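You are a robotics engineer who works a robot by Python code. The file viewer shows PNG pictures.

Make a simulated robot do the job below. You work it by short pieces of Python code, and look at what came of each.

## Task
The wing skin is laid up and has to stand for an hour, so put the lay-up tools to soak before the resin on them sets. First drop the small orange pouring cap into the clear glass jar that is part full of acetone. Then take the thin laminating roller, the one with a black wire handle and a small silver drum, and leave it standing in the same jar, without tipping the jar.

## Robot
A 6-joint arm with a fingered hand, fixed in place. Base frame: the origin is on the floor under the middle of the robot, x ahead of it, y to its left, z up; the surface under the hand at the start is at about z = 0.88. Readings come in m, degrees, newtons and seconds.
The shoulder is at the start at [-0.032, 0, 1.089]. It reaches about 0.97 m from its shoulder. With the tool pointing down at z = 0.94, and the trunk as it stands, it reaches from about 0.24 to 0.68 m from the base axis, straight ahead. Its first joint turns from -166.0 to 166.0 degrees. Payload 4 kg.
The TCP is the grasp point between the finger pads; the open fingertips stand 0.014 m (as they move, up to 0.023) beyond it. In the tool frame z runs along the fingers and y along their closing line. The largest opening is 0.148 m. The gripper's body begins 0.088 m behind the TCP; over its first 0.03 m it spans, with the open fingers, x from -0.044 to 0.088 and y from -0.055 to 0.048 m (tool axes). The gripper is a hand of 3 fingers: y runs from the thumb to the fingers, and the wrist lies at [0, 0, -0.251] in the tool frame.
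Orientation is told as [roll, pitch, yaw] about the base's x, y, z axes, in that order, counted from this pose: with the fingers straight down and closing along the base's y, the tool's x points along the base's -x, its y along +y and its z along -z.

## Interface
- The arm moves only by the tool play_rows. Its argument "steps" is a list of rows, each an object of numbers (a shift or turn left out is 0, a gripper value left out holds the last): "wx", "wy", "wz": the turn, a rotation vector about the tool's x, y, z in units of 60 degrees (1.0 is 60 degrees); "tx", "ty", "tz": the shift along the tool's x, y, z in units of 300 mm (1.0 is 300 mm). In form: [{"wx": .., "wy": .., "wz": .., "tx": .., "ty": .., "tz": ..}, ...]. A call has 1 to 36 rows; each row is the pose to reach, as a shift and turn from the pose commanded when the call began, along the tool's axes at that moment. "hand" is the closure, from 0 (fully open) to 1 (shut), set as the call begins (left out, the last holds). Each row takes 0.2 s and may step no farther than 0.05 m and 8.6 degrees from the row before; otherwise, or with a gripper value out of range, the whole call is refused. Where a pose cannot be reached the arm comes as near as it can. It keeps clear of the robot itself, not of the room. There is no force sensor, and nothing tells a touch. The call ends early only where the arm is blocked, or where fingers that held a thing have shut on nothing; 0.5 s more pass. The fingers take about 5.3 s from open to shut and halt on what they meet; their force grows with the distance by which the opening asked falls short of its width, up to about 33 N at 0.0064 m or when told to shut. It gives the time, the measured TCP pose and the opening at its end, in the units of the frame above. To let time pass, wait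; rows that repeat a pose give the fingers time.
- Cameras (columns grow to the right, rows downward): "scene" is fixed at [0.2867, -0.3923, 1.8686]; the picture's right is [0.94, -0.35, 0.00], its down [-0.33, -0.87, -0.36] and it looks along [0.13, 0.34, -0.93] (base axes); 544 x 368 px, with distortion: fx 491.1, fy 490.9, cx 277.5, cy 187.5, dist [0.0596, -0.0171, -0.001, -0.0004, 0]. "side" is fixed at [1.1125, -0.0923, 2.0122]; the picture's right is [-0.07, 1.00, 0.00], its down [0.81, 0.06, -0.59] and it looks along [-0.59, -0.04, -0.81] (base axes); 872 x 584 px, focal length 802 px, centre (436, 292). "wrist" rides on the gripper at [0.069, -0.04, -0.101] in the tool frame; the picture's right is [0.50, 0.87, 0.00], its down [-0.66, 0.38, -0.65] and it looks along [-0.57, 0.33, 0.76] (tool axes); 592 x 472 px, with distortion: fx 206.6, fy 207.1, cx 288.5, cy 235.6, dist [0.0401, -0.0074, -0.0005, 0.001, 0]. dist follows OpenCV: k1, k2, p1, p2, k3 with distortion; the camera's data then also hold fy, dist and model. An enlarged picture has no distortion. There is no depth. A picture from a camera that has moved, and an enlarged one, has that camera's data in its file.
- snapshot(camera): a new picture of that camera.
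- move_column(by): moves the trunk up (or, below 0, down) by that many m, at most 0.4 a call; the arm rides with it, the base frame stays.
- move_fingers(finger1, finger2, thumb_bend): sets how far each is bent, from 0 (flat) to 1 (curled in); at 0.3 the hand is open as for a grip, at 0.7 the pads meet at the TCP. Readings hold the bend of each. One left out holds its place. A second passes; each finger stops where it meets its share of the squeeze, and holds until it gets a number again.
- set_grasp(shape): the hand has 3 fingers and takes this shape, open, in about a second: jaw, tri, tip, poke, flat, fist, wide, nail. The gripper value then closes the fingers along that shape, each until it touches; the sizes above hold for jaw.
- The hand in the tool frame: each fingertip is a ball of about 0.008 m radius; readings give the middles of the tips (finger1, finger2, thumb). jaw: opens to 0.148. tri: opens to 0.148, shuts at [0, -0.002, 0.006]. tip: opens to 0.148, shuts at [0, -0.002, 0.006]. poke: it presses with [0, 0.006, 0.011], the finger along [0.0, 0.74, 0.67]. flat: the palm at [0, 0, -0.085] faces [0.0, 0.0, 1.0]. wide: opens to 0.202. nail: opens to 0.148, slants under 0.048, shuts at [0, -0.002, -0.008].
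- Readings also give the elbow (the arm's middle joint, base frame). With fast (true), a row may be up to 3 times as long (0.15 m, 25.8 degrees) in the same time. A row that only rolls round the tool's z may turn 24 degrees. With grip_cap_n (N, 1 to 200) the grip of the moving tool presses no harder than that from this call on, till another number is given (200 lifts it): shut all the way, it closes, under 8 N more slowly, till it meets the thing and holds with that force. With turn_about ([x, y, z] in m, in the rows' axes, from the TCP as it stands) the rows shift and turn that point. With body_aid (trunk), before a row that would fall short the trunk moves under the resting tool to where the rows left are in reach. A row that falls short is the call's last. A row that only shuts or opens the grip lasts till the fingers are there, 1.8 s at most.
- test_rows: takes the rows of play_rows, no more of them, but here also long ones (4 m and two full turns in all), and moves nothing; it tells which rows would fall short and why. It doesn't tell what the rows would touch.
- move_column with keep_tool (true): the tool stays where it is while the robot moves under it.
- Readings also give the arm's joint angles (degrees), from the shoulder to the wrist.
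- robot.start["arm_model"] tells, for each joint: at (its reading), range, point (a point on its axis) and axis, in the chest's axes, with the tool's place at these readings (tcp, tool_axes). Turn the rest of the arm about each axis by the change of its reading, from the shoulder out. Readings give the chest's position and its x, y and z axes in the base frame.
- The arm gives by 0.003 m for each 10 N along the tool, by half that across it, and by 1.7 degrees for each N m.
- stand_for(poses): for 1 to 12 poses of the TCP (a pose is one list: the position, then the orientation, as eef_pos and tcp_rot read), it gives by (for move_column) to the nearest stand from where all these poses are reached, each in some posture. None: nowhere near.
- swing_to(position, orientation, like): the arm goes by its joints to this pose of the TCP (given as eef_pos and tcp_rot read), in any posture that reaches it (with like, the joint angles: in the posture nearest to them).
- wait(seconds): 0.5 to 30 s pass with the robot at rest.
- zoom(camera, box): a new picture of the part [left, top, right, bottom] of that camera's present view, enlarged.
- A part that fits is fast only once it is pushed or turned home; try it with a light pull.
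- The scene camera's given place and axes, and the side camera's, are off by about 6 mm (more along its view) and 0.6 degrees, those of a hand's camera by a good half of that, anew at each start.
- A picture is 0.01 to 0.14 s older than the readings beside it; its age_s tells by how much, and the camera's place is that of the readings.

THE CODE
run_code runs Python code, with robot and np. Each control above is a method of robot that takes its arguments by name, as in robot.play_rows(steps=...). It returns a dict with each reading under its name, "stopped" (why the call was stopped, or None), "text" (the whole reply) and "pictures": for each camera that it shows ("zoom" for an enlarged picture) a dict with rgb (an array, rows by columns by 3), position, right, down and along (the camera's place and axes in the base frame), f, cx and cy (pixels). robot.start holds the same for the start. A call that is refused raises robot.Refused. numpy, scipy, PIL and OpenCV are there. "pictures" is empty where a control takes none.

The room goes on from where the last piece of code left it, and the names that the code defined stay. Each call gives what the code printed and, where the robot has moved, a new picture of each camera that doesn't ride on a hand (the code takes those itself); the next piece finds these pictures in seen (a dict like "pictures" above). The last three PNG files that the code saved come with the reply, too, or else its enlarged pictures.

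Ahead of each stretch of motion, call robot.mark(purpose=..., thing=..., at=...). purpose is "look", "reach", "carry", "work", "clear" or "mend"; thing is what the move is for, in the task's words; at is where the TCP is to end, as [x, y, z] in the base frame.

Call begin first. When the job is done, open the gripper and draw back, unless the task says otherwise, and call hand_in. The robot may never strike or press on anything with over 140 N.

Request:
begin()

```text
The code runs in /workdir/runs/start0.
time_s: 0.0
eef_pos: [0.4207, 0.0396, 1.2289]
tcp_rot: [0.0, 0.0, 0.0]
gripper_width: 0.1477
shape: jaw
bend: [0.3, 0.3, 0.3]
fingertips: [[0.0711, 0.0407, 0.006], [-0.0705, 0.0413, 0.0059], [-0.0003, -0.0821, 0.0061]]
joint angles: [-5.8, 1.8, 0.0, 80.3, -0.9, 88.8, -84.3]
elbow: [0.0746, 0.0034, 1.451]
trunk travel left (down, up): [-0.242, 0.075]
chest position: [-0.0617, 0.0006, 1.0936]
chest axes: [[0.9872, -0.0002, -0.1597], [0.0002, 1.0, 0.0], [0.1597, 0.0, 0.9872]]
at 0 s; pictures: scene, side
```

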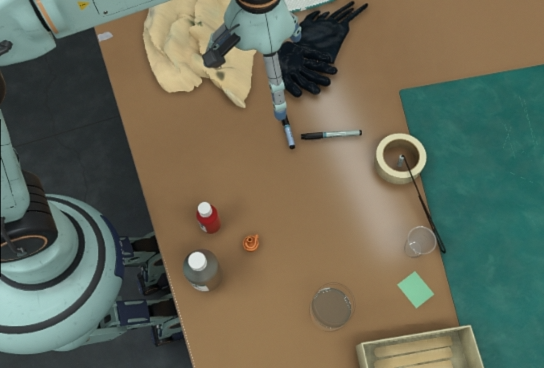

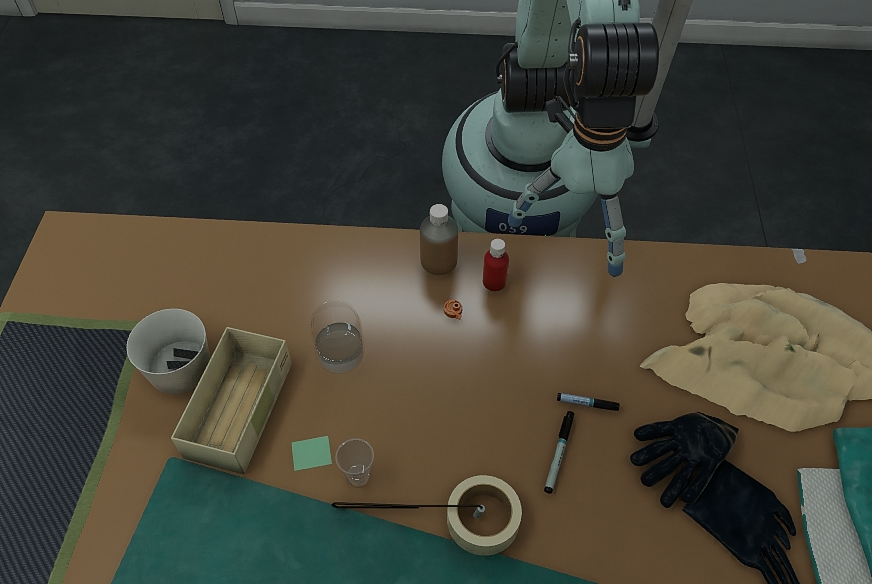

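```python
from PIL import Image
print(robot.start.keys())
print(robot.start['arm_model'])
for k,v in robot.start['pictures'].items():
    print(k,{a:b for a,b in v.items() if a!='rgb'})
def save(p,name):
    Image.fromarray(np.asarray(p['rgb']).astype(np.uint8)).save(name)
Z={}
def zoom(cam,box,name):
    r=robot.zoom(camera=cam,box=box)
    p=r['pictures']['zoom']; Z[name]=p; save(p,name+'.png')
    print(name,p['rgb'].shape,{a:b for a,b in p.items() if a!='rgb'})
    return p
zoom('side',[320,420,540,570],'s_roller')
zoom('scene',[345,120,485,270],'c_roller')
zoom('side',[290,270,480,400],'s_jar')
```

```text
dict_keys(['stopped', 'text', 'time_s', 'eef_pos', 'tcp_rot', 'gripper_width', 'shape', 'bend', 'fingertips', 'joint angles', 'elbow', 'trunk travel left (down, up)', 'chest position', 'chest axes', 'pictures', 'arm_model'])
{'at': [-5.77, 1.75, 0.0, 80.3, -0.92, 88.77, -84.27], 'range': [[-164.0, 164.0], [-84.0, 118.0], [0.0, 0.0], [2.0, 147.0], [-164.0, 164.0], [-115.0, 115.0], [-172.0, 172.0]], 'point': [[0.03, 0.0, -0.1675], [0.03, 0.0, 0.0], [0.0334, 0.0003, 0.1123], [0.0792, 0.005, 0.3731], [0.183, 0.0155, 0.426], [0.4145, 0.0389, 0.4585], [0.4258, 0.0389, 0.3894]], 'axis': [[0.0, 0.0, -1.0], [-0.1005, 0.9949, 0.0], [0.0, 0.0, 0.0], [-0.1005, 0.9949, 0.0], [0.9854, 0.0996, 0.1382], [-0.0983, 0.995, -0.0159], [0.1601, 0.0001, -0.9871]], 'slides': [False, False, False, False, False, False, False], 'tcp': [0.4547, 0.0389, 0.211], 'tool_axes': [[-0.9871, 0.0003, -0.1601], [0.0003, 1.0, 0.0001], [0.1601, 0.0001, -0.9871]]}
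scene {'position': array([ 0.2867, -0.3923,  1.8686]), 'right': array([ 0.9353, -0.3538,  0.    ]), 'down': array([-0.3296, -0.8712, -0.3639]), 'along': array([ 0.1288,  0.3404, -0.9314]), 'f': 491.1, 'cx': 277.5, 'cy': 187.5, 'fy': 490.9, 'dist': array([ 0.0596, -0.0171, -0.001 , -0.0004,  0.    ]), 'model': 'radial', 'age_s': 0.016}
wrist {'position': array([ 3.520e-01, -3.000e-04,  1.331e+00]), 'right': array([-0.4982,  0.8671, -0.0009]), 'down': array([0.6553, 0.3771, 0.6545]), 'along': array([ 0.5679,  0.3255, -0.756 ]), 'f': 206.6, 'cx': 288.5, 'cy': 235.6, 'fy': 207.1, 'dist': array([ 0.0401, -0.0074, -0.0005,  0.001 ,  0.    ]), 'model': 'radial', 'age_s': 0.043}
side {'position': array([ 1.1125, -0.0923,  2.0122]), 'right': array([-0.0683,  0.9977,  0.    ]), 'down': array([ 0.8052,  0.0552, -0.5904]), 'along': array([-0.589 , -0.0404, -0.8071]), 'f': 802.3, 'cx': 436.0, 'cy': 292.0, 'age_s': 0.024}
s_roller (584, 872, 3) {'position': array([ 1.1125, -0.0923,  2.0122]), 'right': array([-0.0683,  0.9977,  0.    ]), 'down': array([ 0.8052,  0.0552, -0.5904]), 'along': array([-0.589 , -0.0404, -0.8071]), 'f': 3123.5, 'cx': 459.4, 'cy': -498.3, 'age_s': 0.024}
c_roller (371, 544, 3) {'position': array([ 0.2867, -0.3923,  1.8686]), 'right': array([ 0.9353, -0.3538,  0.    ]), 'down': array([-0.3296, -0.8712, -0.3639]), 'along': array([ 0.1288,  0.3404, -0.9314]), 'f': 1217.3, 'cx': -66.3, 'cy': 166.9, 'age_s': 0.016}
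s_jar (584, 872, 3) {'position': array([ 1.1125, -0.0923,  2.0122]), 'right': array([-0.0683,  0.9977,  0.    ]), 'down': array([ 0.8052,  0.0552, -0.5904]), 'along': array([-0.589 , -0.0404, -0.8071]), 'f': 3604.0, 'cx': 665.1, 'cy': 98.8, 'age_s': 0.024}
at 0 s; pictures: s_roller.png, c_roller.png, s_jar.png
```

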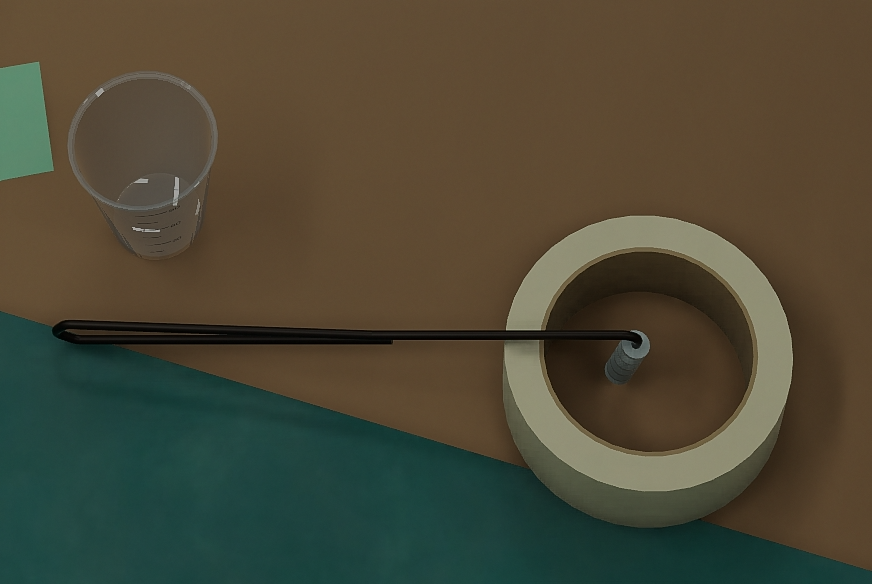

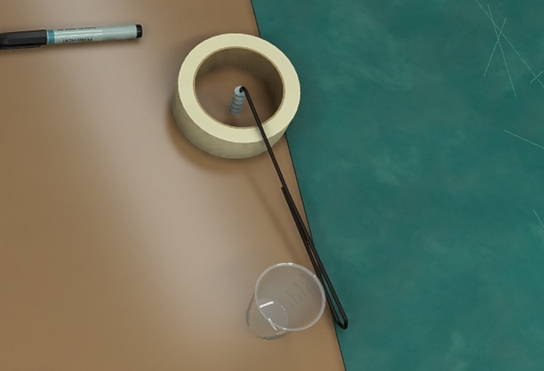

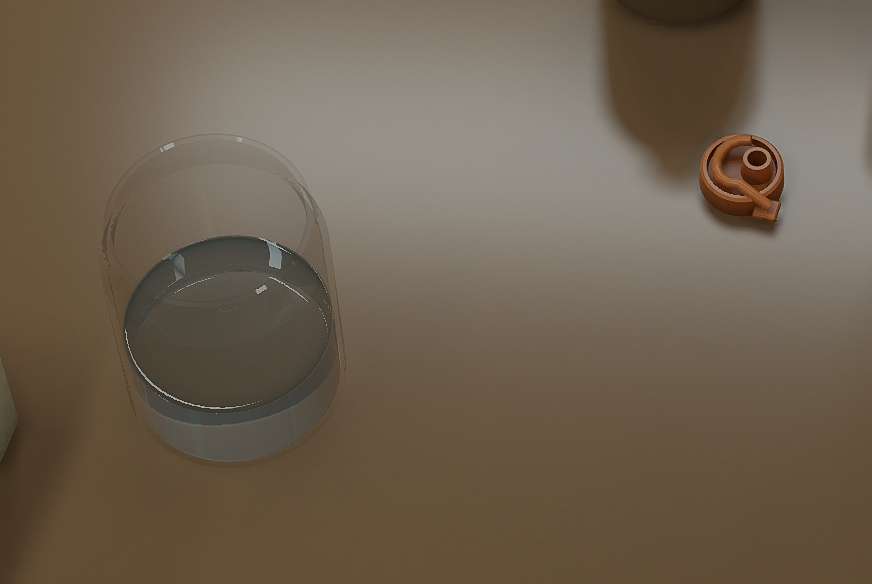

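```python
zoom('side',[420,287,490,333],'s_cap')
zoom('scene',[220,220,285,264],'c_cap')
zoom('scene',[285,275,380,339],'c_jar')
```

```text
s_cap (584, 872, 3) {'position': array([ 1.1125, -0.0923,  2.0122]), 'right': array([-0.0683,  0.9977,  0.    ]), 'down': array([ 0.8052,  0.0552, -0.5904]), 'along': array([-0.589 , -0.0404, -0.8071]), 'f': 9993.9, 'cx': 199.3, 'cy': 67.8, 'age_s': 0.024}
c_cap (371, 544, 3) {'position': array([ 0.2867, -0.3923,  1.8686]), 'right': array([ 0.9353, -0.3538,  0.    ]), 'down': array([-0.3296, -0.8712, -0.3639]), 'along': array([ 0.1288,  0.3404, -0.9314]), 'f': 4111.2, 'cx': 480.9, 'cy': -270.3, 'age_s': 0.016}
c_jar (371, 544, 3) {'position': array([ 0.2867, -0.3923,  1.8686]), 'right': array([ 0.9353, -0.3538,  0.    ]), 'down': array([-0.3296, -0.8712, -0.3639]), 'along': array([ 0.1288,  0.3404, -0.9314]), 'f': 2820.8, 'cx': -42.9, 'cy': -498.4, 'age_s': 0.016}
at 0 s; pictures: s_cap.png, c_cap.png, c_jar.png
```

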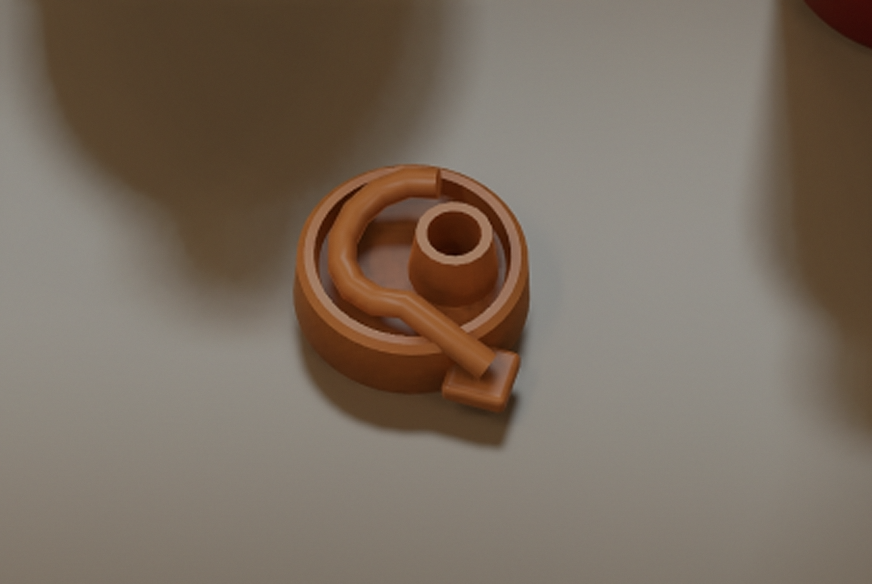

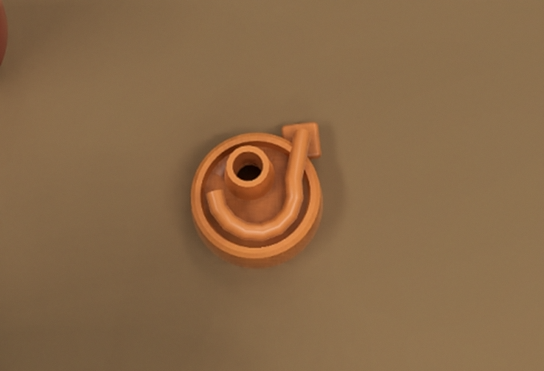

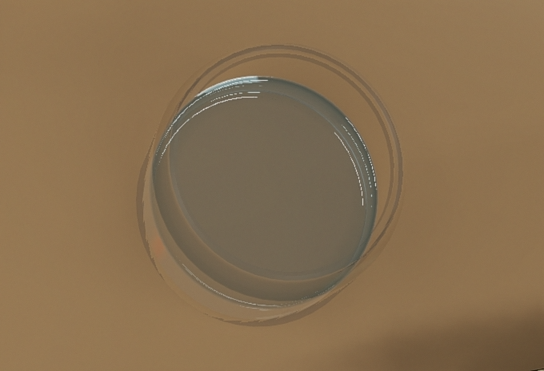

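```python
r=robot.snapshot(camera='wrist'); W0=r['pictures']['wrist']; save(W0,'w0.png')
zoom('side',[435,470,535,560],'s_drum')
zoom('side',[325,475,435,535],'s_handle')
```

```text
s_drum (584, 872, 3) {'position': array([ 1.1125, -0.0923,  2.0122]), 'right': array([-0.0683,  0.9977,  0.    ]), 'down': array([ 0.8052,  0.0552, -0.5904]), 'along': array([-0.589 , -0.0404, -0.8071]), 'f': 5205.8, 'cx': 118.0, 'cy': -1155.0, 'age_s': 0.024}
s_handle (584, 872, 3) {'position': array([ 1.1125, -0.0923,  2.0122]), 'right': array([-0.0683,  0.9977,  0.    ]), 'down': array([ 0.8052,  0.0552, -0.5904]), 'along': array([-0.589 , -0.0404, -0.8071]), 'f': 6359.8, 'cx': 879.9, 'cy': -1396.5, 'age_s': 0.024}
at 0 s; pictures: w0.png, s_drum.png, s_handle.png
```

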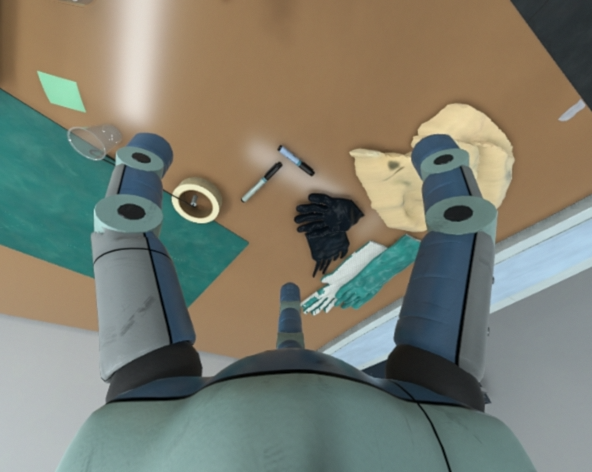

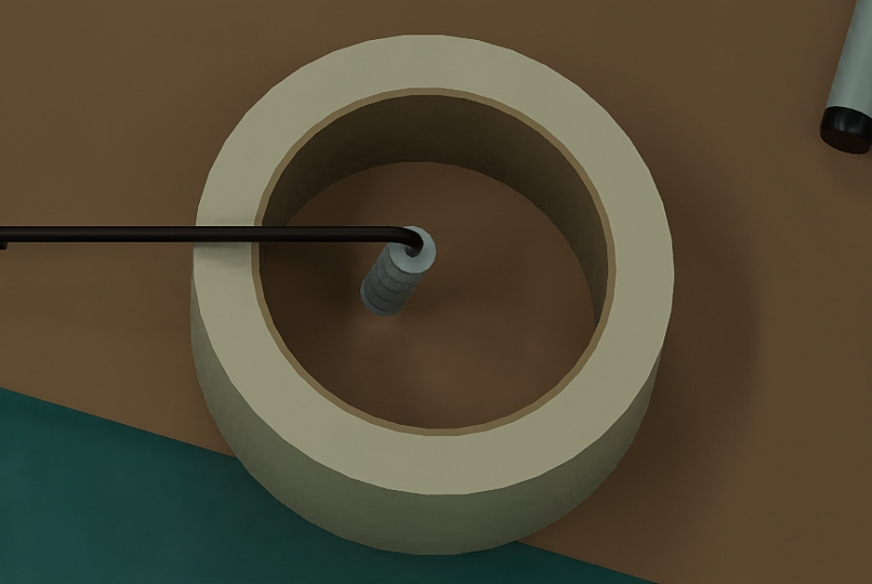

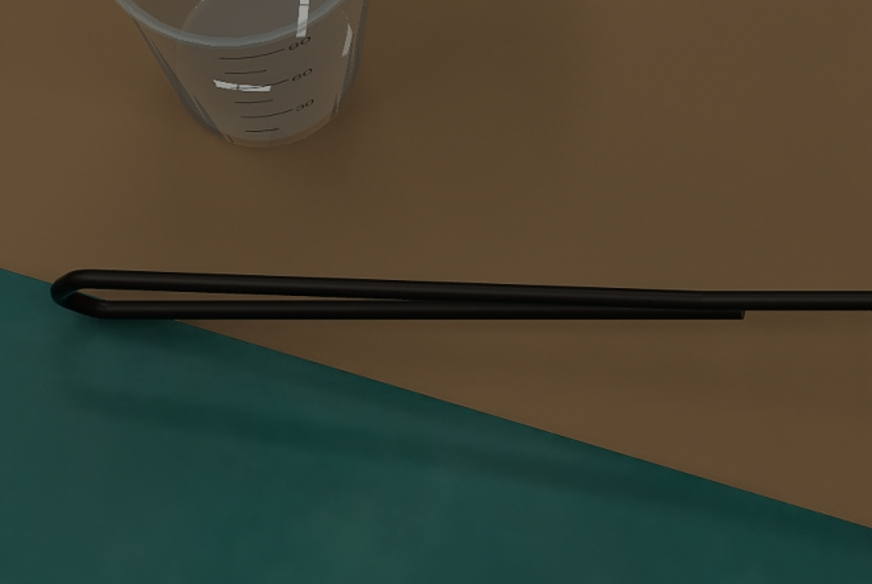

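```python
import cv2
from scipy.spatial.transform import Rotation as Rot, Slerp
def ray(p,u,v):
    f=p['f']; fy=p.get('fy',f)
    if 'dist' in p and p['dist'] is not None:
        K=np.array([[f,0,p['cx']],[0,fy,p['cy']],[0,0,1.]])
        x,y=cv2.undistortPoints(np.array([[[u,v]]],float),K,np.array(p['dist'],float))[0,0]
    else: x,y=(u-p['cx'])/f,(v-p['cy'])/fy
    d=x*np.array(p['right'])+y*np.array(p['down'])+np.array(p['along'])
    return np.array(p['position'],float),d/np.linalg.norm(d)
def proj(p,X):
    X=np.atleast_2d(X)-np.array(p['position'])
    c=np.stack([X@p['right'],X@p['down'],X@p['along']],1)
    f=p['f']; fy=p.get('fy',f)
    K=np.array([[f,0,p['cx']],[0,fy,p['cy']],[0,0,1.]])
    d=np.array(p.get('dist',np.zeros(5)),float)
    return cv2.projectPoints(c,np.zeros(3),np.zeros(3),K,d)[0][:,0]
def tri(*obs):
    A=np.zeros((3,3));b=np.zeros(3);rs=[ray(*o) for o in obs]
    for o,d in rs:
        M=np.eye(3)-np.outer(d,d);A+=M;b+=M@o
    X=np.linalg.solve(A,b)
    return X.round(4),[round(float(np.linalg.norm(np.cross(X-o,d))),4) for o,d in rs]
def onz(p,u,v,z):
    o,d=ray(p,u,v); return (o+d*(z-o[2])/d[2]).round(4)
print('spout top',tri((Z['s_cap'],455,233),(Z['c_cap'],247.5,165.5)))
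print('tab',tri((Z['s_cap'],482,378),(Z['c_cap'],301,139)))
print('cap rim ctr',tri((Z['s_cap'],412,259),(Z['c_cap'],255,195)))
print('drum top',tri((Z['s_roller'],635,344),(Z['c_roller'],240,91)))
print('drum bot',tri((Z['s_roller'],618,372),(Z['c_roller'],235,109)))
print('handle end',tri((Z['s_roller'],54,331),(Z['c_roller'],346,329)))
print('wire end',tri((Z['s_roller'],392,341),(Z['c_roller'],282,188)))
print('tape top',tri((Z['s_roller'],648,352),(Z['c_roller'],239,88)))
print('cup top',tri((Z['s_roller'],143,140),(Z['c_roller'],290,297)))
print('jar top',tri((Z['s_jar'],212,222),(Z['c_jar'],281,168)))
print('jar liquid',tri((Z['s_jar'],228,323),(Z['c_jar'],264,189)))
zoom('side',[480,140,660,290],'s_hand')
zoom('scene',[190,0,330,160],'c_hand')
```

```text
spout top (array([ 0.3255, -0.117 ,  0.8943]), [0.0062, 0.0062])
tab (array([ 0.3408, -0.1121,  0.8821]), [0.006, 0.006])
cap rim ctr (array([ 0.3251, -0.1227,  0.887 ]), [0.0061, 0.0061])
drum top (array([ 0.6886, -0.0643,  0.9144]), [0.0072, 0.0072])
drum bot (array([ 0.6888, -0.0692,  0.8862]), [0.0071, 0.0071])
handle end (array([ 0.6869, -0.2806,  0.8865]), [0.0073, 0.0073])
wire end (array([ 0.6879, -0.1536,  0.9002]), [0.0076, 0.0076])
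tape top (array([ 0.6903, -0.0598,  0.9113]), [0.0077, 0.0077])
cup top (array([ 0.6343, -0.2487,  0.9444]), [0.007, 0.007])
jar top (array([ 0.4232, -0.3037,  0.9773]), [0.0067, 0.0067])
jar liquid (array([ 0.4251, -0.3031,  0.9158]), [0.0059, 0.0059])
s_hand (584, 872, 3) {'position': array([ 1.1125, -0.0923,  2.0122]), 'right': array([-0.0683,  0.9977,  0.    ]), 'down': array([ 0.8052,  0.0552, -0.5904]), 'along': array([-0.589 , -0.0404, -0.8071]), 'f': 3123.5, 'cx': -85.7, 'cy': 591.8, 'age_s': 0.024}
c_hand (371, 544, 3) {'position': array([ 0.2867, -0.3923,  1.8686]), 'right': array([ 0.9353, -0.3538,  0.    ]), 'down': array([-0.3296, -0.8712, -0.3639]), 'along': array([ 0.1288,  0.3404, -0.9314]), 'f': 1150.8, 'cx': 312.6, 'cy': 435.3, 'age_s': 0.016}
at 0 s; pictures: s_hand.png, c_hand.png
```

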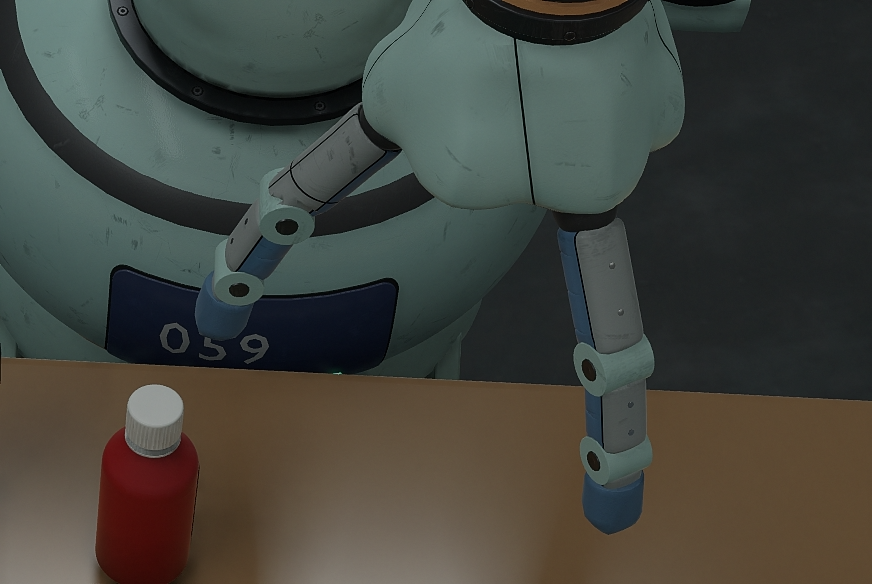

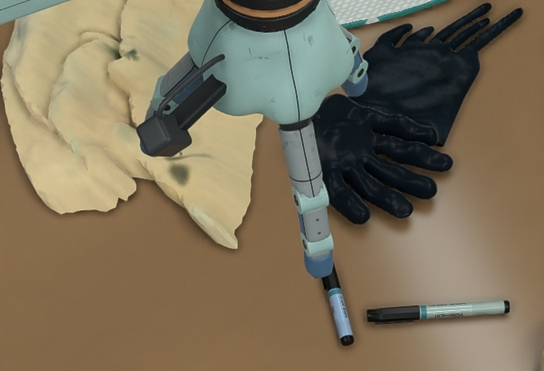

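```python
R0=np.diag([-1.,1,-1])
def Rof(rpy): return Rot.from_euler('xyz',rpy,degrees=True).as_matrix()@R0
def rpyof(R): return Rot.from_matrix(R@R0.T).as_euler('xyz',degrees=True)
def tips(r): return np.array(r['eef_pos'])+np.array(r['fingertips'])@Rof(r['tcp_rot']).T
T=tips(robot.start); print(T)
print(proj(Z['s_hand'],T)); print(proj(Z['c_hand'],T)); print(proj(W0,T))
zoom('wrist',[20,55,240,235],'w_a')
zoom('wrist',[220,120,360,230],'w_b')
zoom('side',[520,370,660,510],'s_pens')
```

```text
[[ 0.3496  0.0803  1.2229]
 [ 0.4912  0.0809  1.223 ]
 [ 0.421  -0.0425  1.2228]]
[[563.38009234 190.28126297]
 [589.35077217 514.12446688]
 [204.69896975 328.15866158]]
[[150.70767235 140.28654198]
 [347.39951136  78.23786974]
 [315.48773071 257.49542266]]
[[429.77779201 152.18878531]
 [289.79546984 292.35587917]
 [149.36333713 153.76627376]]
w_a (476, 592, 3) {'position': array([ 3.520e-01, -3.000e-04,  1.331e+00]), 'right': array([-0.4982,  0.8671, -0.0009]), 'down': array([0.6553, 0.3771, 0.6545]), 'along': array([ 0.5679,  0.3255, -0.756 ]), 'f': 562.4, 'cx': 711.6, 'cy': 477.1, 'age_s': 0.043}
w_b (476, 592, 3) {'position': array([ 3.520e-01, -3.000e-04,  1.331e+00]), 'right': array([-0.4982,  0.8671, -0.0009]), 'down': array([0.6553, 0.3771, 0.6545]), 'along': array([ 0.5679,  0.3255, -0.756 ]), 'f': 878.0, 'cx': 289.9, 'cy': 491.7, 'age_s': 0.043}
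s_pens (584, 872, 3) {'position': array([ 1.1125, -0.0923,  2.0122]), 'right': array([-0.0683,  0.9977,  0.    ]), 'down': array([ 0.8052,  0.0552, -0.5904]), 'along': array([-0.589 , -0.0404, -0.8071]), 'f': 3346.6, 'cx': -206.4, 'cy': -325.4, 'age_s': 0.024}
at 0 s; pictures: w_a.png, w_b.png, s_pens.png
```

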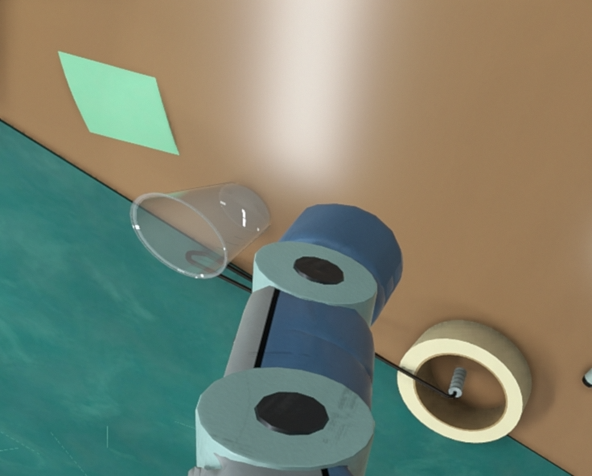

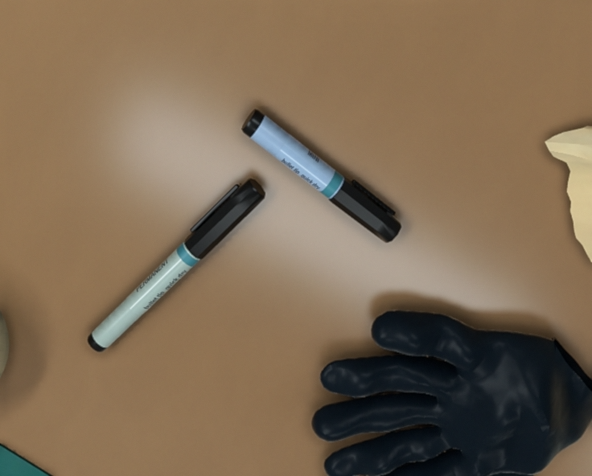

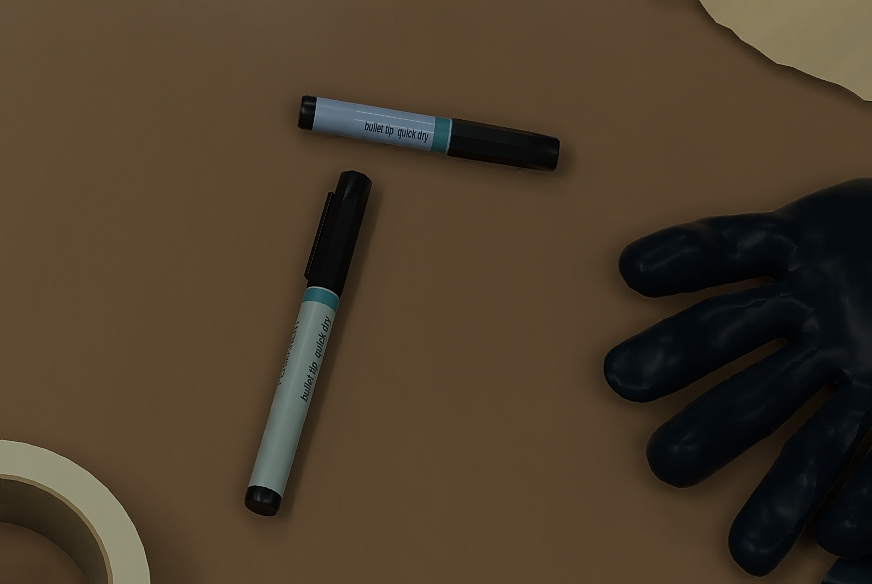

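```python
zoom('scene',[270,80,430,188],'c_pens')
zoom('scene',[380,215,480,315],'c_note')
zoom('side',[280,425,390,499],'s_note')
```

```text
c_pens (371, 544, 3) {'position': array([ 0.2867, -0.3923,  1.8686]), 'right': array([ 0.9353, -0.3538,  0.    ]), 'down': array([-0.3296, -0.8712, -0.3639]), 'along': array([ 0.1288,  0.3404, -0.9314]), 'f': 1678.0, 'cx': 25.7, 'cy': 367.7, 'age_s': 0.016}
c_note (371, 544, 3) {'position': array([ 0.2867, -0.3923,  1.8686]), 'right': array([ 0.9353, -0.3538,  0.    ]), 'down': array([-0.3296, -0.8712, -0.3639]), 'along': array([ 0.1288,  0.3404, -0.9314]), 'f': 1830.3, 'cx': -292.1, 'cy': -101.9, 'age_s': 0.016}
s_note (584, 872, 3) {'position': array([ 1.1125, -0.0923,  2.0122]), 'right': array([-0.0683,  0.9977,  0.    ]), 'down': array([ 0.8052,  0.0552, -0.5904]), 'along': array([-0.589 , -0.0404, -0.8071]), 'f': 6331.4, 'cx': 1233.1, 'cy': -1049.6, 'age_s': 0.024}
at 0 s; pictures: c_pens.png, c_note.png, s_note.png
```

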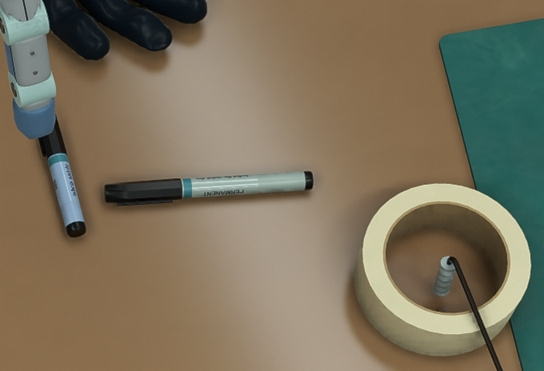

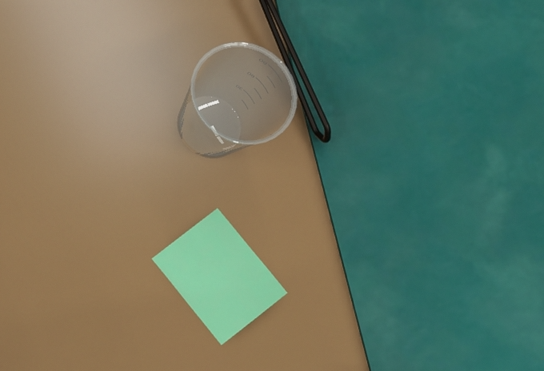

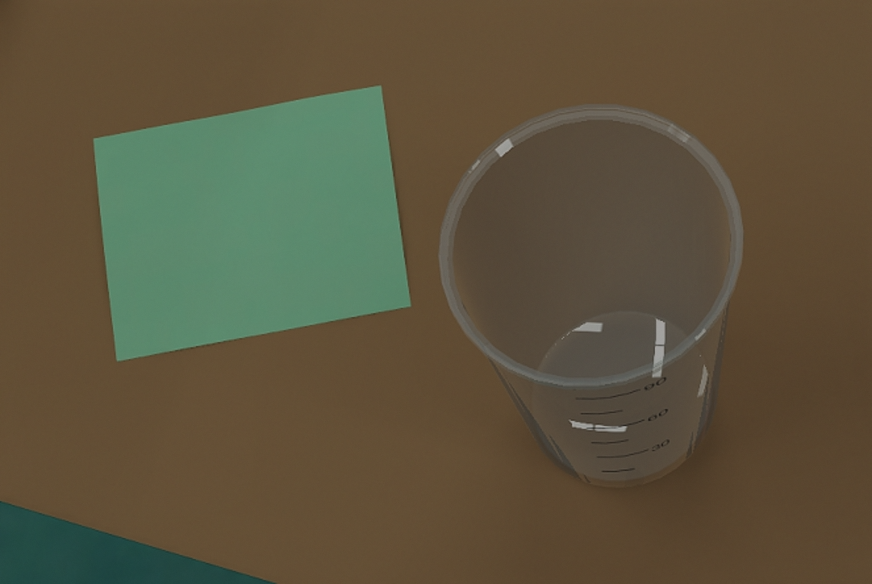

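```python
from scipy.optimize import least_squares
Z['w0']=W0
def camof(n): return {'s':'side','c':'scene','w':'wrist'}[n[0]]
CORR={'side':np.zeros(6),'scene':np.zeros(6),'wrist':np.zeros(6)}
def cor(n,C=None):
    C=C or CORR
    p=dict(Z[n]); c=C[camof(n)]
    M=np.stack([p['right'],p['down'],p['along']],1)
    U,_,Vt=np.linalg.svd(M); M=U@Vt
    p['position']=np.array(p['position'])+M@c[:3]
    M2=M@Rot.from_rotvec(c[3:]).as_matrix()
    p['right'],p['down'],p['along']=M2.T
    return p
LM={
'n1':[('s_note',94,139),('c_note',222,345),('w_a',58,51)],
'n2':[('s_note',381,85),('c_note',152,259),('w_a',156,78)],
'n3':[('s_note',411,306),('c_note',217,208),('w_a',179,155)],
'n4':[('s_note',117,361),('c_note',287,293),('w_a',90,132)],
'p1band':[('s_pens',441,135),('c_pens',58,159),('w_b',333,185)],
'p1end':[('s_pens',314,113),('c_pens',74.5,224),('w_b',257,127)],
'p2band':[('s_pens',321,298),('c_pens',187,188),('w_b',187,255)],
'p2end':[('s_pens',265,494),('c_pens',304,181),('w_b',100,339)],
'drumtop':[('s_drum',412,250),('c_pens',447,263),('w_a',454,392)],
'tape':[('s_drum',434,262),('c_pens',446,259),('w_a',460,389)],
'cup':[('s_note',591,244),('c_note',244,93.5),('w_a',179,234)],
'spout':[('s_cap',455,233),('c_cap',247.5,165.5)],
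'caprim':[('s_cap',412,259),('c_cap',255,195)],
}
KN=[('s_hand',220,316,T[2]),('s_hand',610,509,T[1]),('c_hand',318,266,T[2]),('c_hand',354,85,T[1])]
def ba():
    names=list(LM); X0=np.array([tri(*[(cor(n),u,v) for n,u,v in LM[k]])[0] for k in names])
    sig={'side':[.004,.004,.007]+[np.radians(.45)]*3,'scene':[.004,.004,.007]+[np.radians(.45)]*3,'wrist':[.002,.002,.003]+[np.radians(.25)]*3}
    def unpack(x): return {k:x[6*i:6*i+6] for i,k in enumerate(sig)},x[18:].reshape(-1,3)
    def res(x):
        C,X=unpack(x); out=[C[k]/np.array(sig[k]) for k in sig]; cache={}
        def cc(n):
            if n not in cache: cache[n]=cor(n,C)
            return cache[n]
        for k,P in zip(names,X):
            for n,u,v in LM[k]:
                p=cc(n); d=(P-p['position'])@p['along']
                out.append((proj(p,P)[0]-[u,v])*d/p['f']/0.0006)
        for n,u,v,P in KN:
            p=cc(n); d=(P-p['position'])@p['along']
            out.append((proj(p,P)[0]-[u,v])*d/p['f']/0.002)
        return np.concatenate(out)
    s=least_squares(res,np.concatenate([CORR[k] for k in sig]+[X0.ravel()]),x_scale=0.001,loss='soft_l1')
    C,X=unpack(s.x); CORR.update(C)
    print('cost',s.cost)
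    for k in C: print(k,(C[k][:3]*1000).round(1),np.degrees(C[k][3:]).round(2))
    for k in names: print(k,tri(*[(cor(n),u,v) for n,u,v in LM[k]]))
    for n,u,v,P in KN: print(n,(proj(cor(n),P)[0]-[u,v]).round(1))
ba()
def T3(*obs): return tri(*[(cor(n),u,v) for n,u,v in obs])
print('tab',T3(('s_cap',482,378),('c_cap',301,139)))
print('drum bot',T3(('s_roller',618,372),('c_roller',235,109)))
print('handle end',T3(('s_roller',54,331),('c_roller',346,329)))
print('wire end',T3(('s_roller',392,341),('c_roller',282,188)))
print('jar top',T3(('s_jar',212,222),('c_jar',281,168)))
print('jar liquid',T3(('s_jar',228,323),('c_jar',264,189)))
```

```text
cost 18.003781822980237
side [-6.3 -0.3  3.9] [-0.21  0.05 -0.02]
scene [-0.3 -0.5  4.2] [ 0.35 -0.13 -0.45]
wrist [ 1.2  1.7 -1.6] [ 0.22 -0.03 -0.41]
n1 (array([ 0.5909, -0.3549,  0.8779]), [0.0001, 0.0001, 0.0001])
n2 (array([ 0.5758, -0.3008,  0.8777]), [0.0003, 0.0002, 0.0004])
n3 (array([ 0.6211, -0.2883,  0.8781]), [0.0001, 0.0003, 0.0002])
n4 (array([ 0.636 , -0.3425,  0.8779]), [0.0001, 0.0002, 0.0003])
p1band (array([0.4938, 0.1058, 0.8861]), [0.0008, 0.0007, 0.0005])
p1end (array([0.4876, 0.0579, 0.8857]), [0.0004, 0.0003, 0.0002])
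p2band (array([0.5655, 0.0574, 0.8875]), [0.0008, 0.0008, 0.0002])
p2end (array([0.6406, 0.0366, 0.8843]), [0.0004, 0.0005, 0.0002])
drumtop (array([ 0.69  , -0.0623,  0.9175]), [0.0005, 0.001, 0.0007])
tape (array([ 0.6908, -0.0583,  0.9122]), [0.0009, 0.0013, 0.0019])
cup (array([ 0.6365, -0.2464,  0.9463]), [0.0001, 0.0009, 0.0009])
spout (array([ 0.3286, -0.1161,  0.8949]), [0.0, 0.0])
caprim (array([ 0.3282, -0.1218,  0.8877]), [0.0, 0.0])
s_hand [1.9 0.8]
s_hand [-1.2 -5.3]
c_hand [ 1.8 -1.4]
c_hand [-0.8  0.2]
tab (array([ 0.3438, -0.1111,  0.8828]), [0.0002, 0.0002])
drum bot (array([ 0.6902, -0.0672,  0.8889]), [0.0006, 0.0006])
handle end (array([ 0.6895, -0.2774,  0.8898]), [0.0002, 0.0002])
wire end (array([ 0.6898, -0.1512,  0.903 ]), [0.0002, 0.0002])
jar top (array([ 0.4269, -0.3017,  0.9782]), [0.0007, 0.0007])
jar liquid (array([ 0.429 , -0.3009,  0.9171]), [0.0002, 0.0002])
at 0 s; pictures: none, as the robot has not moved
```

```python
def circ(c,r,n=90):
    a=np.linspace(0,2*np.pi,n); return np.array(c)+r*np.stack([np.cos(a),np.sin(a),0*a],1)
def fitcirc(obs,x0):
    def res(x):
        o=[]
        for n,u,v in obs:
            oo,d=ray(cor(n),u,v); P=oo+d*(x[2]-oo[2])/d[2]
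            o.append(np.hypot(*(P[:2]-x[:2]))-x[3])
        return np.array(o)*1000
    s=least_squares(res,x0,x_scale=.001); return s.x.round(4),s.fun.round(1)
def overlay(n,curves,out,gain=1.0,scale=1):
    p=cor(n); im=np.clip((np.asarray(p['rgb']).astype(float)-np.asarray(p['rgb']).mean())*gain+max(110,np.asarray(p['rgb']).mean()),0,255).astype(np.uint8).copy()
    im=cv2.resize(im,None,fx=scale,fy=scale,interpolation=cv2.INTER_CUBIC)
    for c in curves:
        for q in proj(p,c): 
            if abs(q).max()<1e4: cv2.circle(im,(int(round(q[0]*scale)),int(round(q[1]*scale))),1,(255,0,0),-1)
    Image.fromarray(im).save(out)
print('cap',fitcirc([('s_cap',296,259),('s_cap',529,259),('s_cap',412,164),('s_cap',412,355),('c_cap',191,195),('c_cap',319,195),('c_cap',255,132),('c_cap',255,259)],[.328,-.122,.888,.016]))
print('cap bottom',onz(cor('s_cap'),412,393,0.877),onz(cor('c_cap'),258,269,0.877))
print('cup',fitcirc([('s_note',439,255),('s_note',744,235),('s_note',596,104),('s_note',590,387),('c_note',191,93),('c_note',298,93),('c_note',244,42),('c_note',244,146)],[.636,-.246,.946,.03]))
print('tape',fitcirc([('s_drum',194,255),('s_drum',674,272),('s_drum',430,34),('s_drum',440,494),('c_pens',362,259),('c_pens',531,259),('c_pens',440,183),('c_pens',452,335)],[.69,-.06,.92,.05]))
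overlay('s_jar',[circ([.4269,-.3017,.978],.039),circ([.4269,-.3017,.877],.04)],'o1.png',3)
overlay('c_jar',[circ([.4269,-.3017,.978],.039),circ([.4269,-.3017,.877],.04)],'o2.png',3,2)
zoom('side',[400,195,550,330],'s_bot');
```

```text
cap (array([ 0.3282, -0.1218,  0.8876,  0.0159]), array([ 0. ,  0.1,  0. ,  0. , -0.2, -0.2,  0.1,  0.1]))
cap bottom [ 0.3431 -0.1208  0.877 ] [ 0.3232 -0.1368  0.877 ]
cup (array([ 0.6371, -0.2462,  0.9476,  0.0276]), array([-0.4,  0. , -0.1, -0.2, -0.1,  0.2,  0.1,  0.5]))
tape (array([ 0.6912, -0.0577,  0.9154,  0.0522]), array([-0.3, -0.1, -0.7, -0.7,  0.6,  0.7,  0.3,  0.3]))
s_bot (584, 872, 3) {'position': array([ 1.1125, -0.0923,  2.0122]), 'right': array([-0.0683,  0.9977,  0.    ]), 'down': array([ 0.8052,  0.0552, -0.5904]), 'along': array([-0.589 , -0.0404, -0.8071]), 'f': 3470.5, 'cx': 267.3, 'cy': 419.6, 'age_s': 0.024}
at 0 s; pictures: o1.png, o2.png, s_bot.png
```

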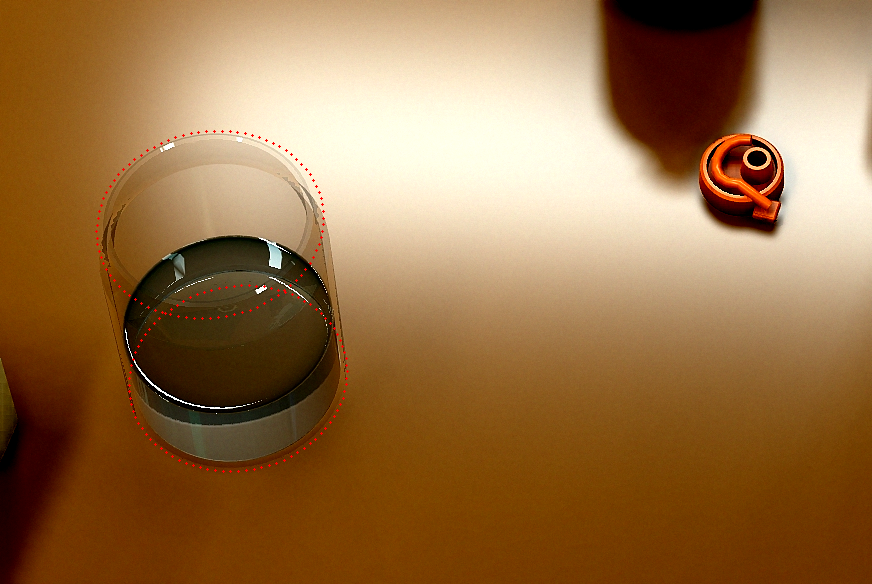

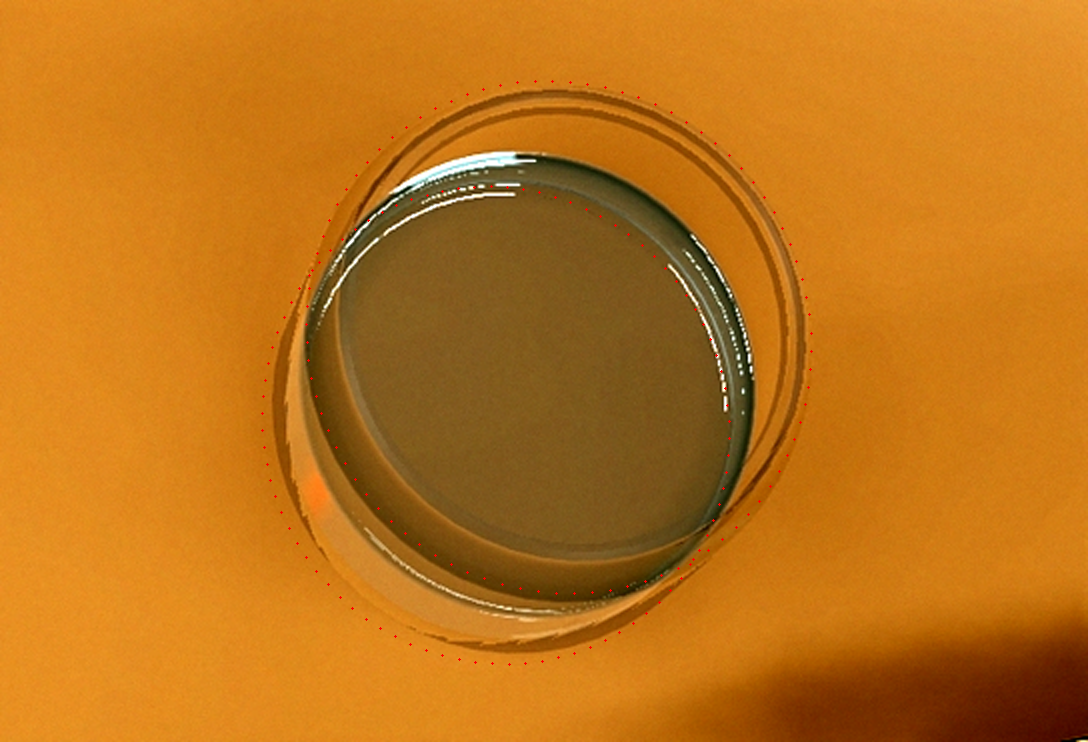

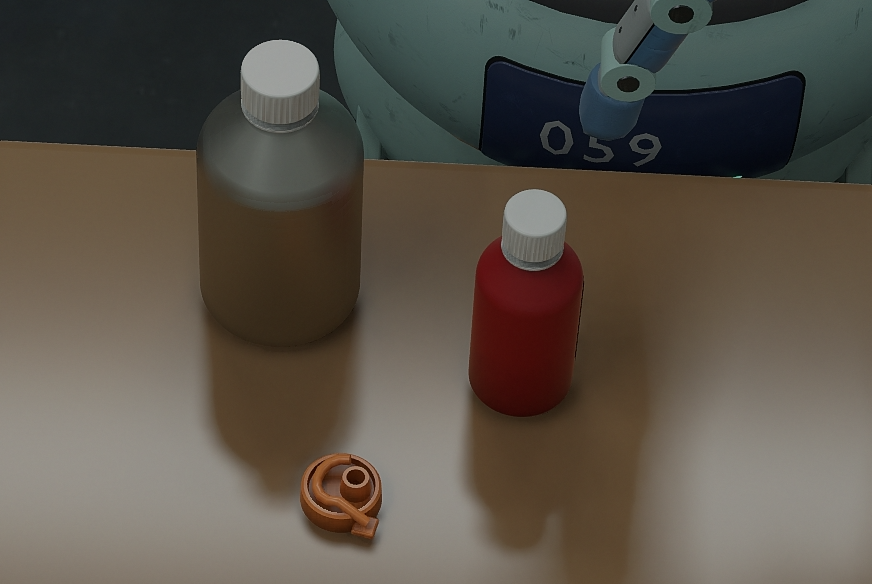

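```python
zoom('scene',[160,190,290,300],'c_bot');
zoom('scene',[395,170,465,260],'c_handle');
zoom('scene',[370,128,435,192],'c_drum');
```

```text
c_bot (371, 544, 3) {'position': array([ 0.2867, -0.3923,  1.8686]), 'right': array([ 0.9353, -0.3538,  0.    ]), 'down': array([-0.3296, -0.8712, -0.3639]), 'along': array([ 0.1288,  0.3404, -0.9314]), 'f': 1660.6, 'cx': 448.7, 'cy': -8.5, 'age_s': 0.016}
c_handle (371, 544, 3) {'position': array([ 0.2867, -0.3923,  1.8686]), 'right': array([ 0.9353, -0.3538,  0.    ]), 'down': array([-0.3296, -0.8712, -0.3639]), 'along': array([ 0.1288,  0.3404, -0.9314]), 'f': 2033.1, 'cx': -355.5, 'cy': 71.9, 'age_s': 0.016}
c_drum (371, 544, 3) {'position': array([ 0.2867, -0.3923,  1.8686]), 'right': array([ 0.9353, -0.3538,  0.    ]), 'down': array([-0.3296, -0.8712, -0.3639]), 'along': array([ 0.1288,  0.3404, -0.9314]), 'f': 2858.2, 'cx': -452.3, 'cy': 345.0, 'age_s': 0.016}
at 0 s; pictures: c_bot.png, c_handle.png, c_drum.png
```

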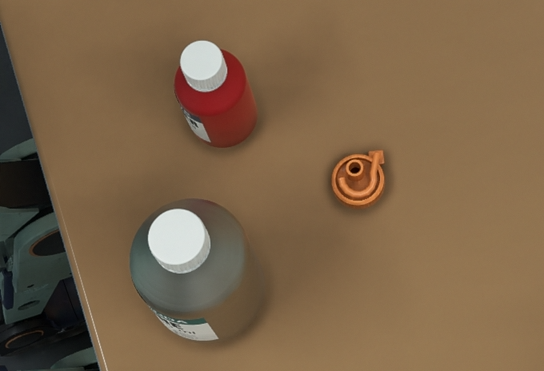

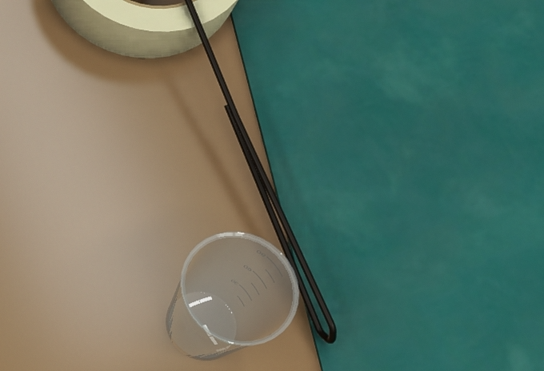

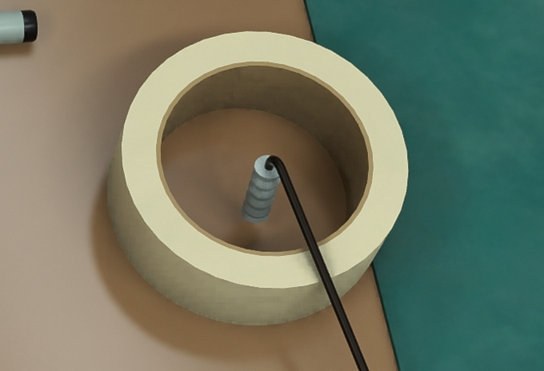

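```python
print('big top',T3(('s_bot',280,69),('c_bot',177,237)))
print('red top',T3(('s_bot',535,213),('c_bot',202,61)))
def onx(n,u,v,x):
    o,d=ray(cor(n),u,v); return (o+d*(x-o[0])/d[0]).round(4)
X=0.6898
for lab,n,u,v in [('bend','s_drum',400,234),('tape edge','s_drum',195,234),('s0','s_drum',0,234),('up_end','s_handle',80,277),('low_end','s_handle',105,310),('tip','s_handle',52,292),('join','s_handle',700,299),('wire end','s_handle',744,311),('upmid','s_handle',400,289),('lowmid','s_handle',400,310),
  ('c bend','c_drum',275,160),('c tape','c_drum',326,280),('c up_end','c_handle',333,327),('c low_end','c_handle',319,331),('c wend','c_handle',228,106),('drumtop','c_drum',266,167),('drumbot','c_drum',256,212),('drumtop','s_drum',412,250),('drumbot','s_drum',384,293)]:
    print(lab,onx(n,u,v,X))
print('wire d',15/5205.8*1.17, 'drum d',47/5205.8*1.17)
print('box',onz(cor('s_jar'),0,360,0.94))
S=robot.start['pictures']; Z['side0']=S['side']; Z['c0']=S['scene']
print(T3(('side0',286,340),('c0',356,345)),T3(('side0',236,455),('c0',470,325)))
```

```text
big top (array([ 0.2247, -0.1534,  1.0149]), [0.0, 0.0])
red top (array([ 0.2646, -0.0534,  0.985 ]), [0.0003, 0.0003])
bend [ 0.6898 -0.0654  0.9243]
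tape edge [ 0.6898 -0.1096  0.9164]
s0 [ 0.6898 -0.1522  0.9088]
up_end [ 0.6898 -0.2715  0.899 ]
low_end [ 0.6898 -0.2685  0.8834]
tip [ 0.6898 -0.2775  0.8907]
join [ 0.6898 -0.1587  0.9084]
wire end [ 0.6898 -0.1508  0.904 ]
upmid [ 0.6898 -0.213   0.9036]
lowmid [ 0.6898 -0.2136  0.8932]
c bend [ 0.6898 -0.0638  0.9263]
c tape [ 0.6898 -0.1105  0.9181]
c up_end [ 0.6898 -0.2714  0.8979]
c low_end [ 0.6898 -0.2687  0.88  ]
c wend [ 0.6898 -0.1518  0.9058]
drumtop [ 0.6898 -0.0617  0.9162]
drumbot [ 0.6898 -0.0678  0.8889]
drumtop [ 0.6898 -0.0624  0.9155]
drumbot [ 0.6898 -0.0673  0.8888]
wire d 0.003371239771024626 drum d 0.010563217949210495
box [ 0.464  -0.3739  0.94  ]
(array([ 0.4431, -0.3797,  0.9367]), [0.0015, 0.0015]) (array([ 0.6465, -0.4159,  0.9455]), [0.0004, 0.0004])
at 0 s; pictures: none, as the robot has not moved
```

```python
AM=robot.start['arm_model']
AT=np.array(AM['at']); RG=np.array(AM['range']); PT=np.array(AM['point']); AX=np.array(AM['axis'])
IDX=[0,1,3,4,5,6]
def chest(r): return np.array(r['chest position']),np.array(r['chest axes']).T
def fk(q,ch,full=False):
    R=np.eye(3);t=np.zeros(3);pts=[]
    for i in range(7):
        pts.append(R@PT[i]+t)
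        if i==2: continue
        Ri=Rot.from_rotvec(AX[i]/np.linalg.norm(AX[i])*np.radians(q[i]-AT[i])).as_matrix()
        t=R@(PT[i]-Ri@PT[i])+t; R=R@Ri
    p=ch[1]@(R@np.array(AM['tcp'])+t)+ch[0]; Rt=ch[1]@R@np.array(AM['tool_axes']).T
    if full: return p,Rt,np.array(pts)@ch[1].T+ch[0]
    return p,Rt
def ik(p,R,q0,ch):
    def res(x):
        q=np.zeros(7);q[IDX]=x;pp,RR=fk(q,ch)
        return np.concatenate([(pp-p)*1000,np.degrees(Rot.from_matrix(RR@R.T).as_rotvec())*3])
    s=least_squares(res,np.clip(np.array(q0,float)[IDX],RG[IDX,0]+.01,RG[IDX,1]-.01),bounds=(RG[IDX,0],RG[IDX,1]))
    q=np.zeros(7);q[IDX]=s.x; return q,np.linalg.norm(s.fun)
ch=chest(robot.start); q0=np.array(robot.start['joint angles'])
print(fk(q0,ch))
Rx=lambda a:Rot.from_euler('x',a,degrees=True).as_matrix()
Ry=lambda a:Rot.from_euler('y',a,degrees=True).as_matrix()
Rz=lambda a:Rot.from_euler('z',a,degrees=True).as_matrix()
poses={'cap':([.3282,-.1218,.90],Rof([0,0,50])),'jar':([.427,-.3017,1.0],Rof([0,0,0])),
 'roll':([.69,-.19,.91],Rx(9.5)@Rof([0,0,-90])),'rollup':([.69,-.19,1.0],Rx(9.5)@Rof([0,0,-90])),
 'ins30':([.427,-.34,1.02],Rx(-60)@Rof([0,0,-90])),'ins30up':([.427,-.34,1.14],Rx(-60)@Rof([0,0,-90])),
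 'ins0':([.427,-.29,1.02],Rx(-90)@Rof([0,0,-90])),'ins0up':([.427,-.29,1.14],Rx(-90)@Rof([0,0,-90]))}
for k,(p,R) in poses.items():
    q,e=ik(np.array(p),R,q0,ch); print(k,q.round(0),round(e,1), robot.stand_for(poses=[list(p)+list(rpyof(R))])['text'])
print(robot.stand_for(poses=[list(p)+list(rpyof(R)) for p,R in poses.values()]))
```

```text
(array([0.42084607, 0.0397239 , 1.22889025]), array([[-1.00003258e+00, -5.34801010e-04, -1.01331161e-03],
       [-5.49797243e-04,  9.99999877e-01,  3.59878498e-04],
       [ 1.01306712e-03,  3.43053903e-04, -1.00003259e+00]]))
cap [  19.   12.    0.  128.    6.   32. -164.] 0.0 by: 0.0
jar [  35.   24.    0.   88.    6.   61. -128.] 0.0 by: 0.0
roll [ 18.  70.   0.  12.  12.  86. -18.] 21.2 by: None
rollup [ 19.  63.   0.  12.  12.  91. -17.] 29.0 by: None
ins30 [ 16.  22.   0. 109. -79.  56.  43.] 0.0 by: 0.0
ins30up [ 16.  12.   0. 103. -69.  60.  24.] 0.0 by: 0.0
solution.py:74: UserWarning: Gimbal lock detected. Setting third angle to zero since it is not possible to uniquely determine all angles.
ins0 [  5.  36.   0. 112. -94.  87.  68.] 0.0 by: 0.0
ins0up [  5.  21.   0. 113. -94.  86.  53.] 0.0 by: 0.0
{'stopped': None, 'text': 'by: None', 'by': None, 'pictures': {}}
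at 0 s; pictures: scene, side
```

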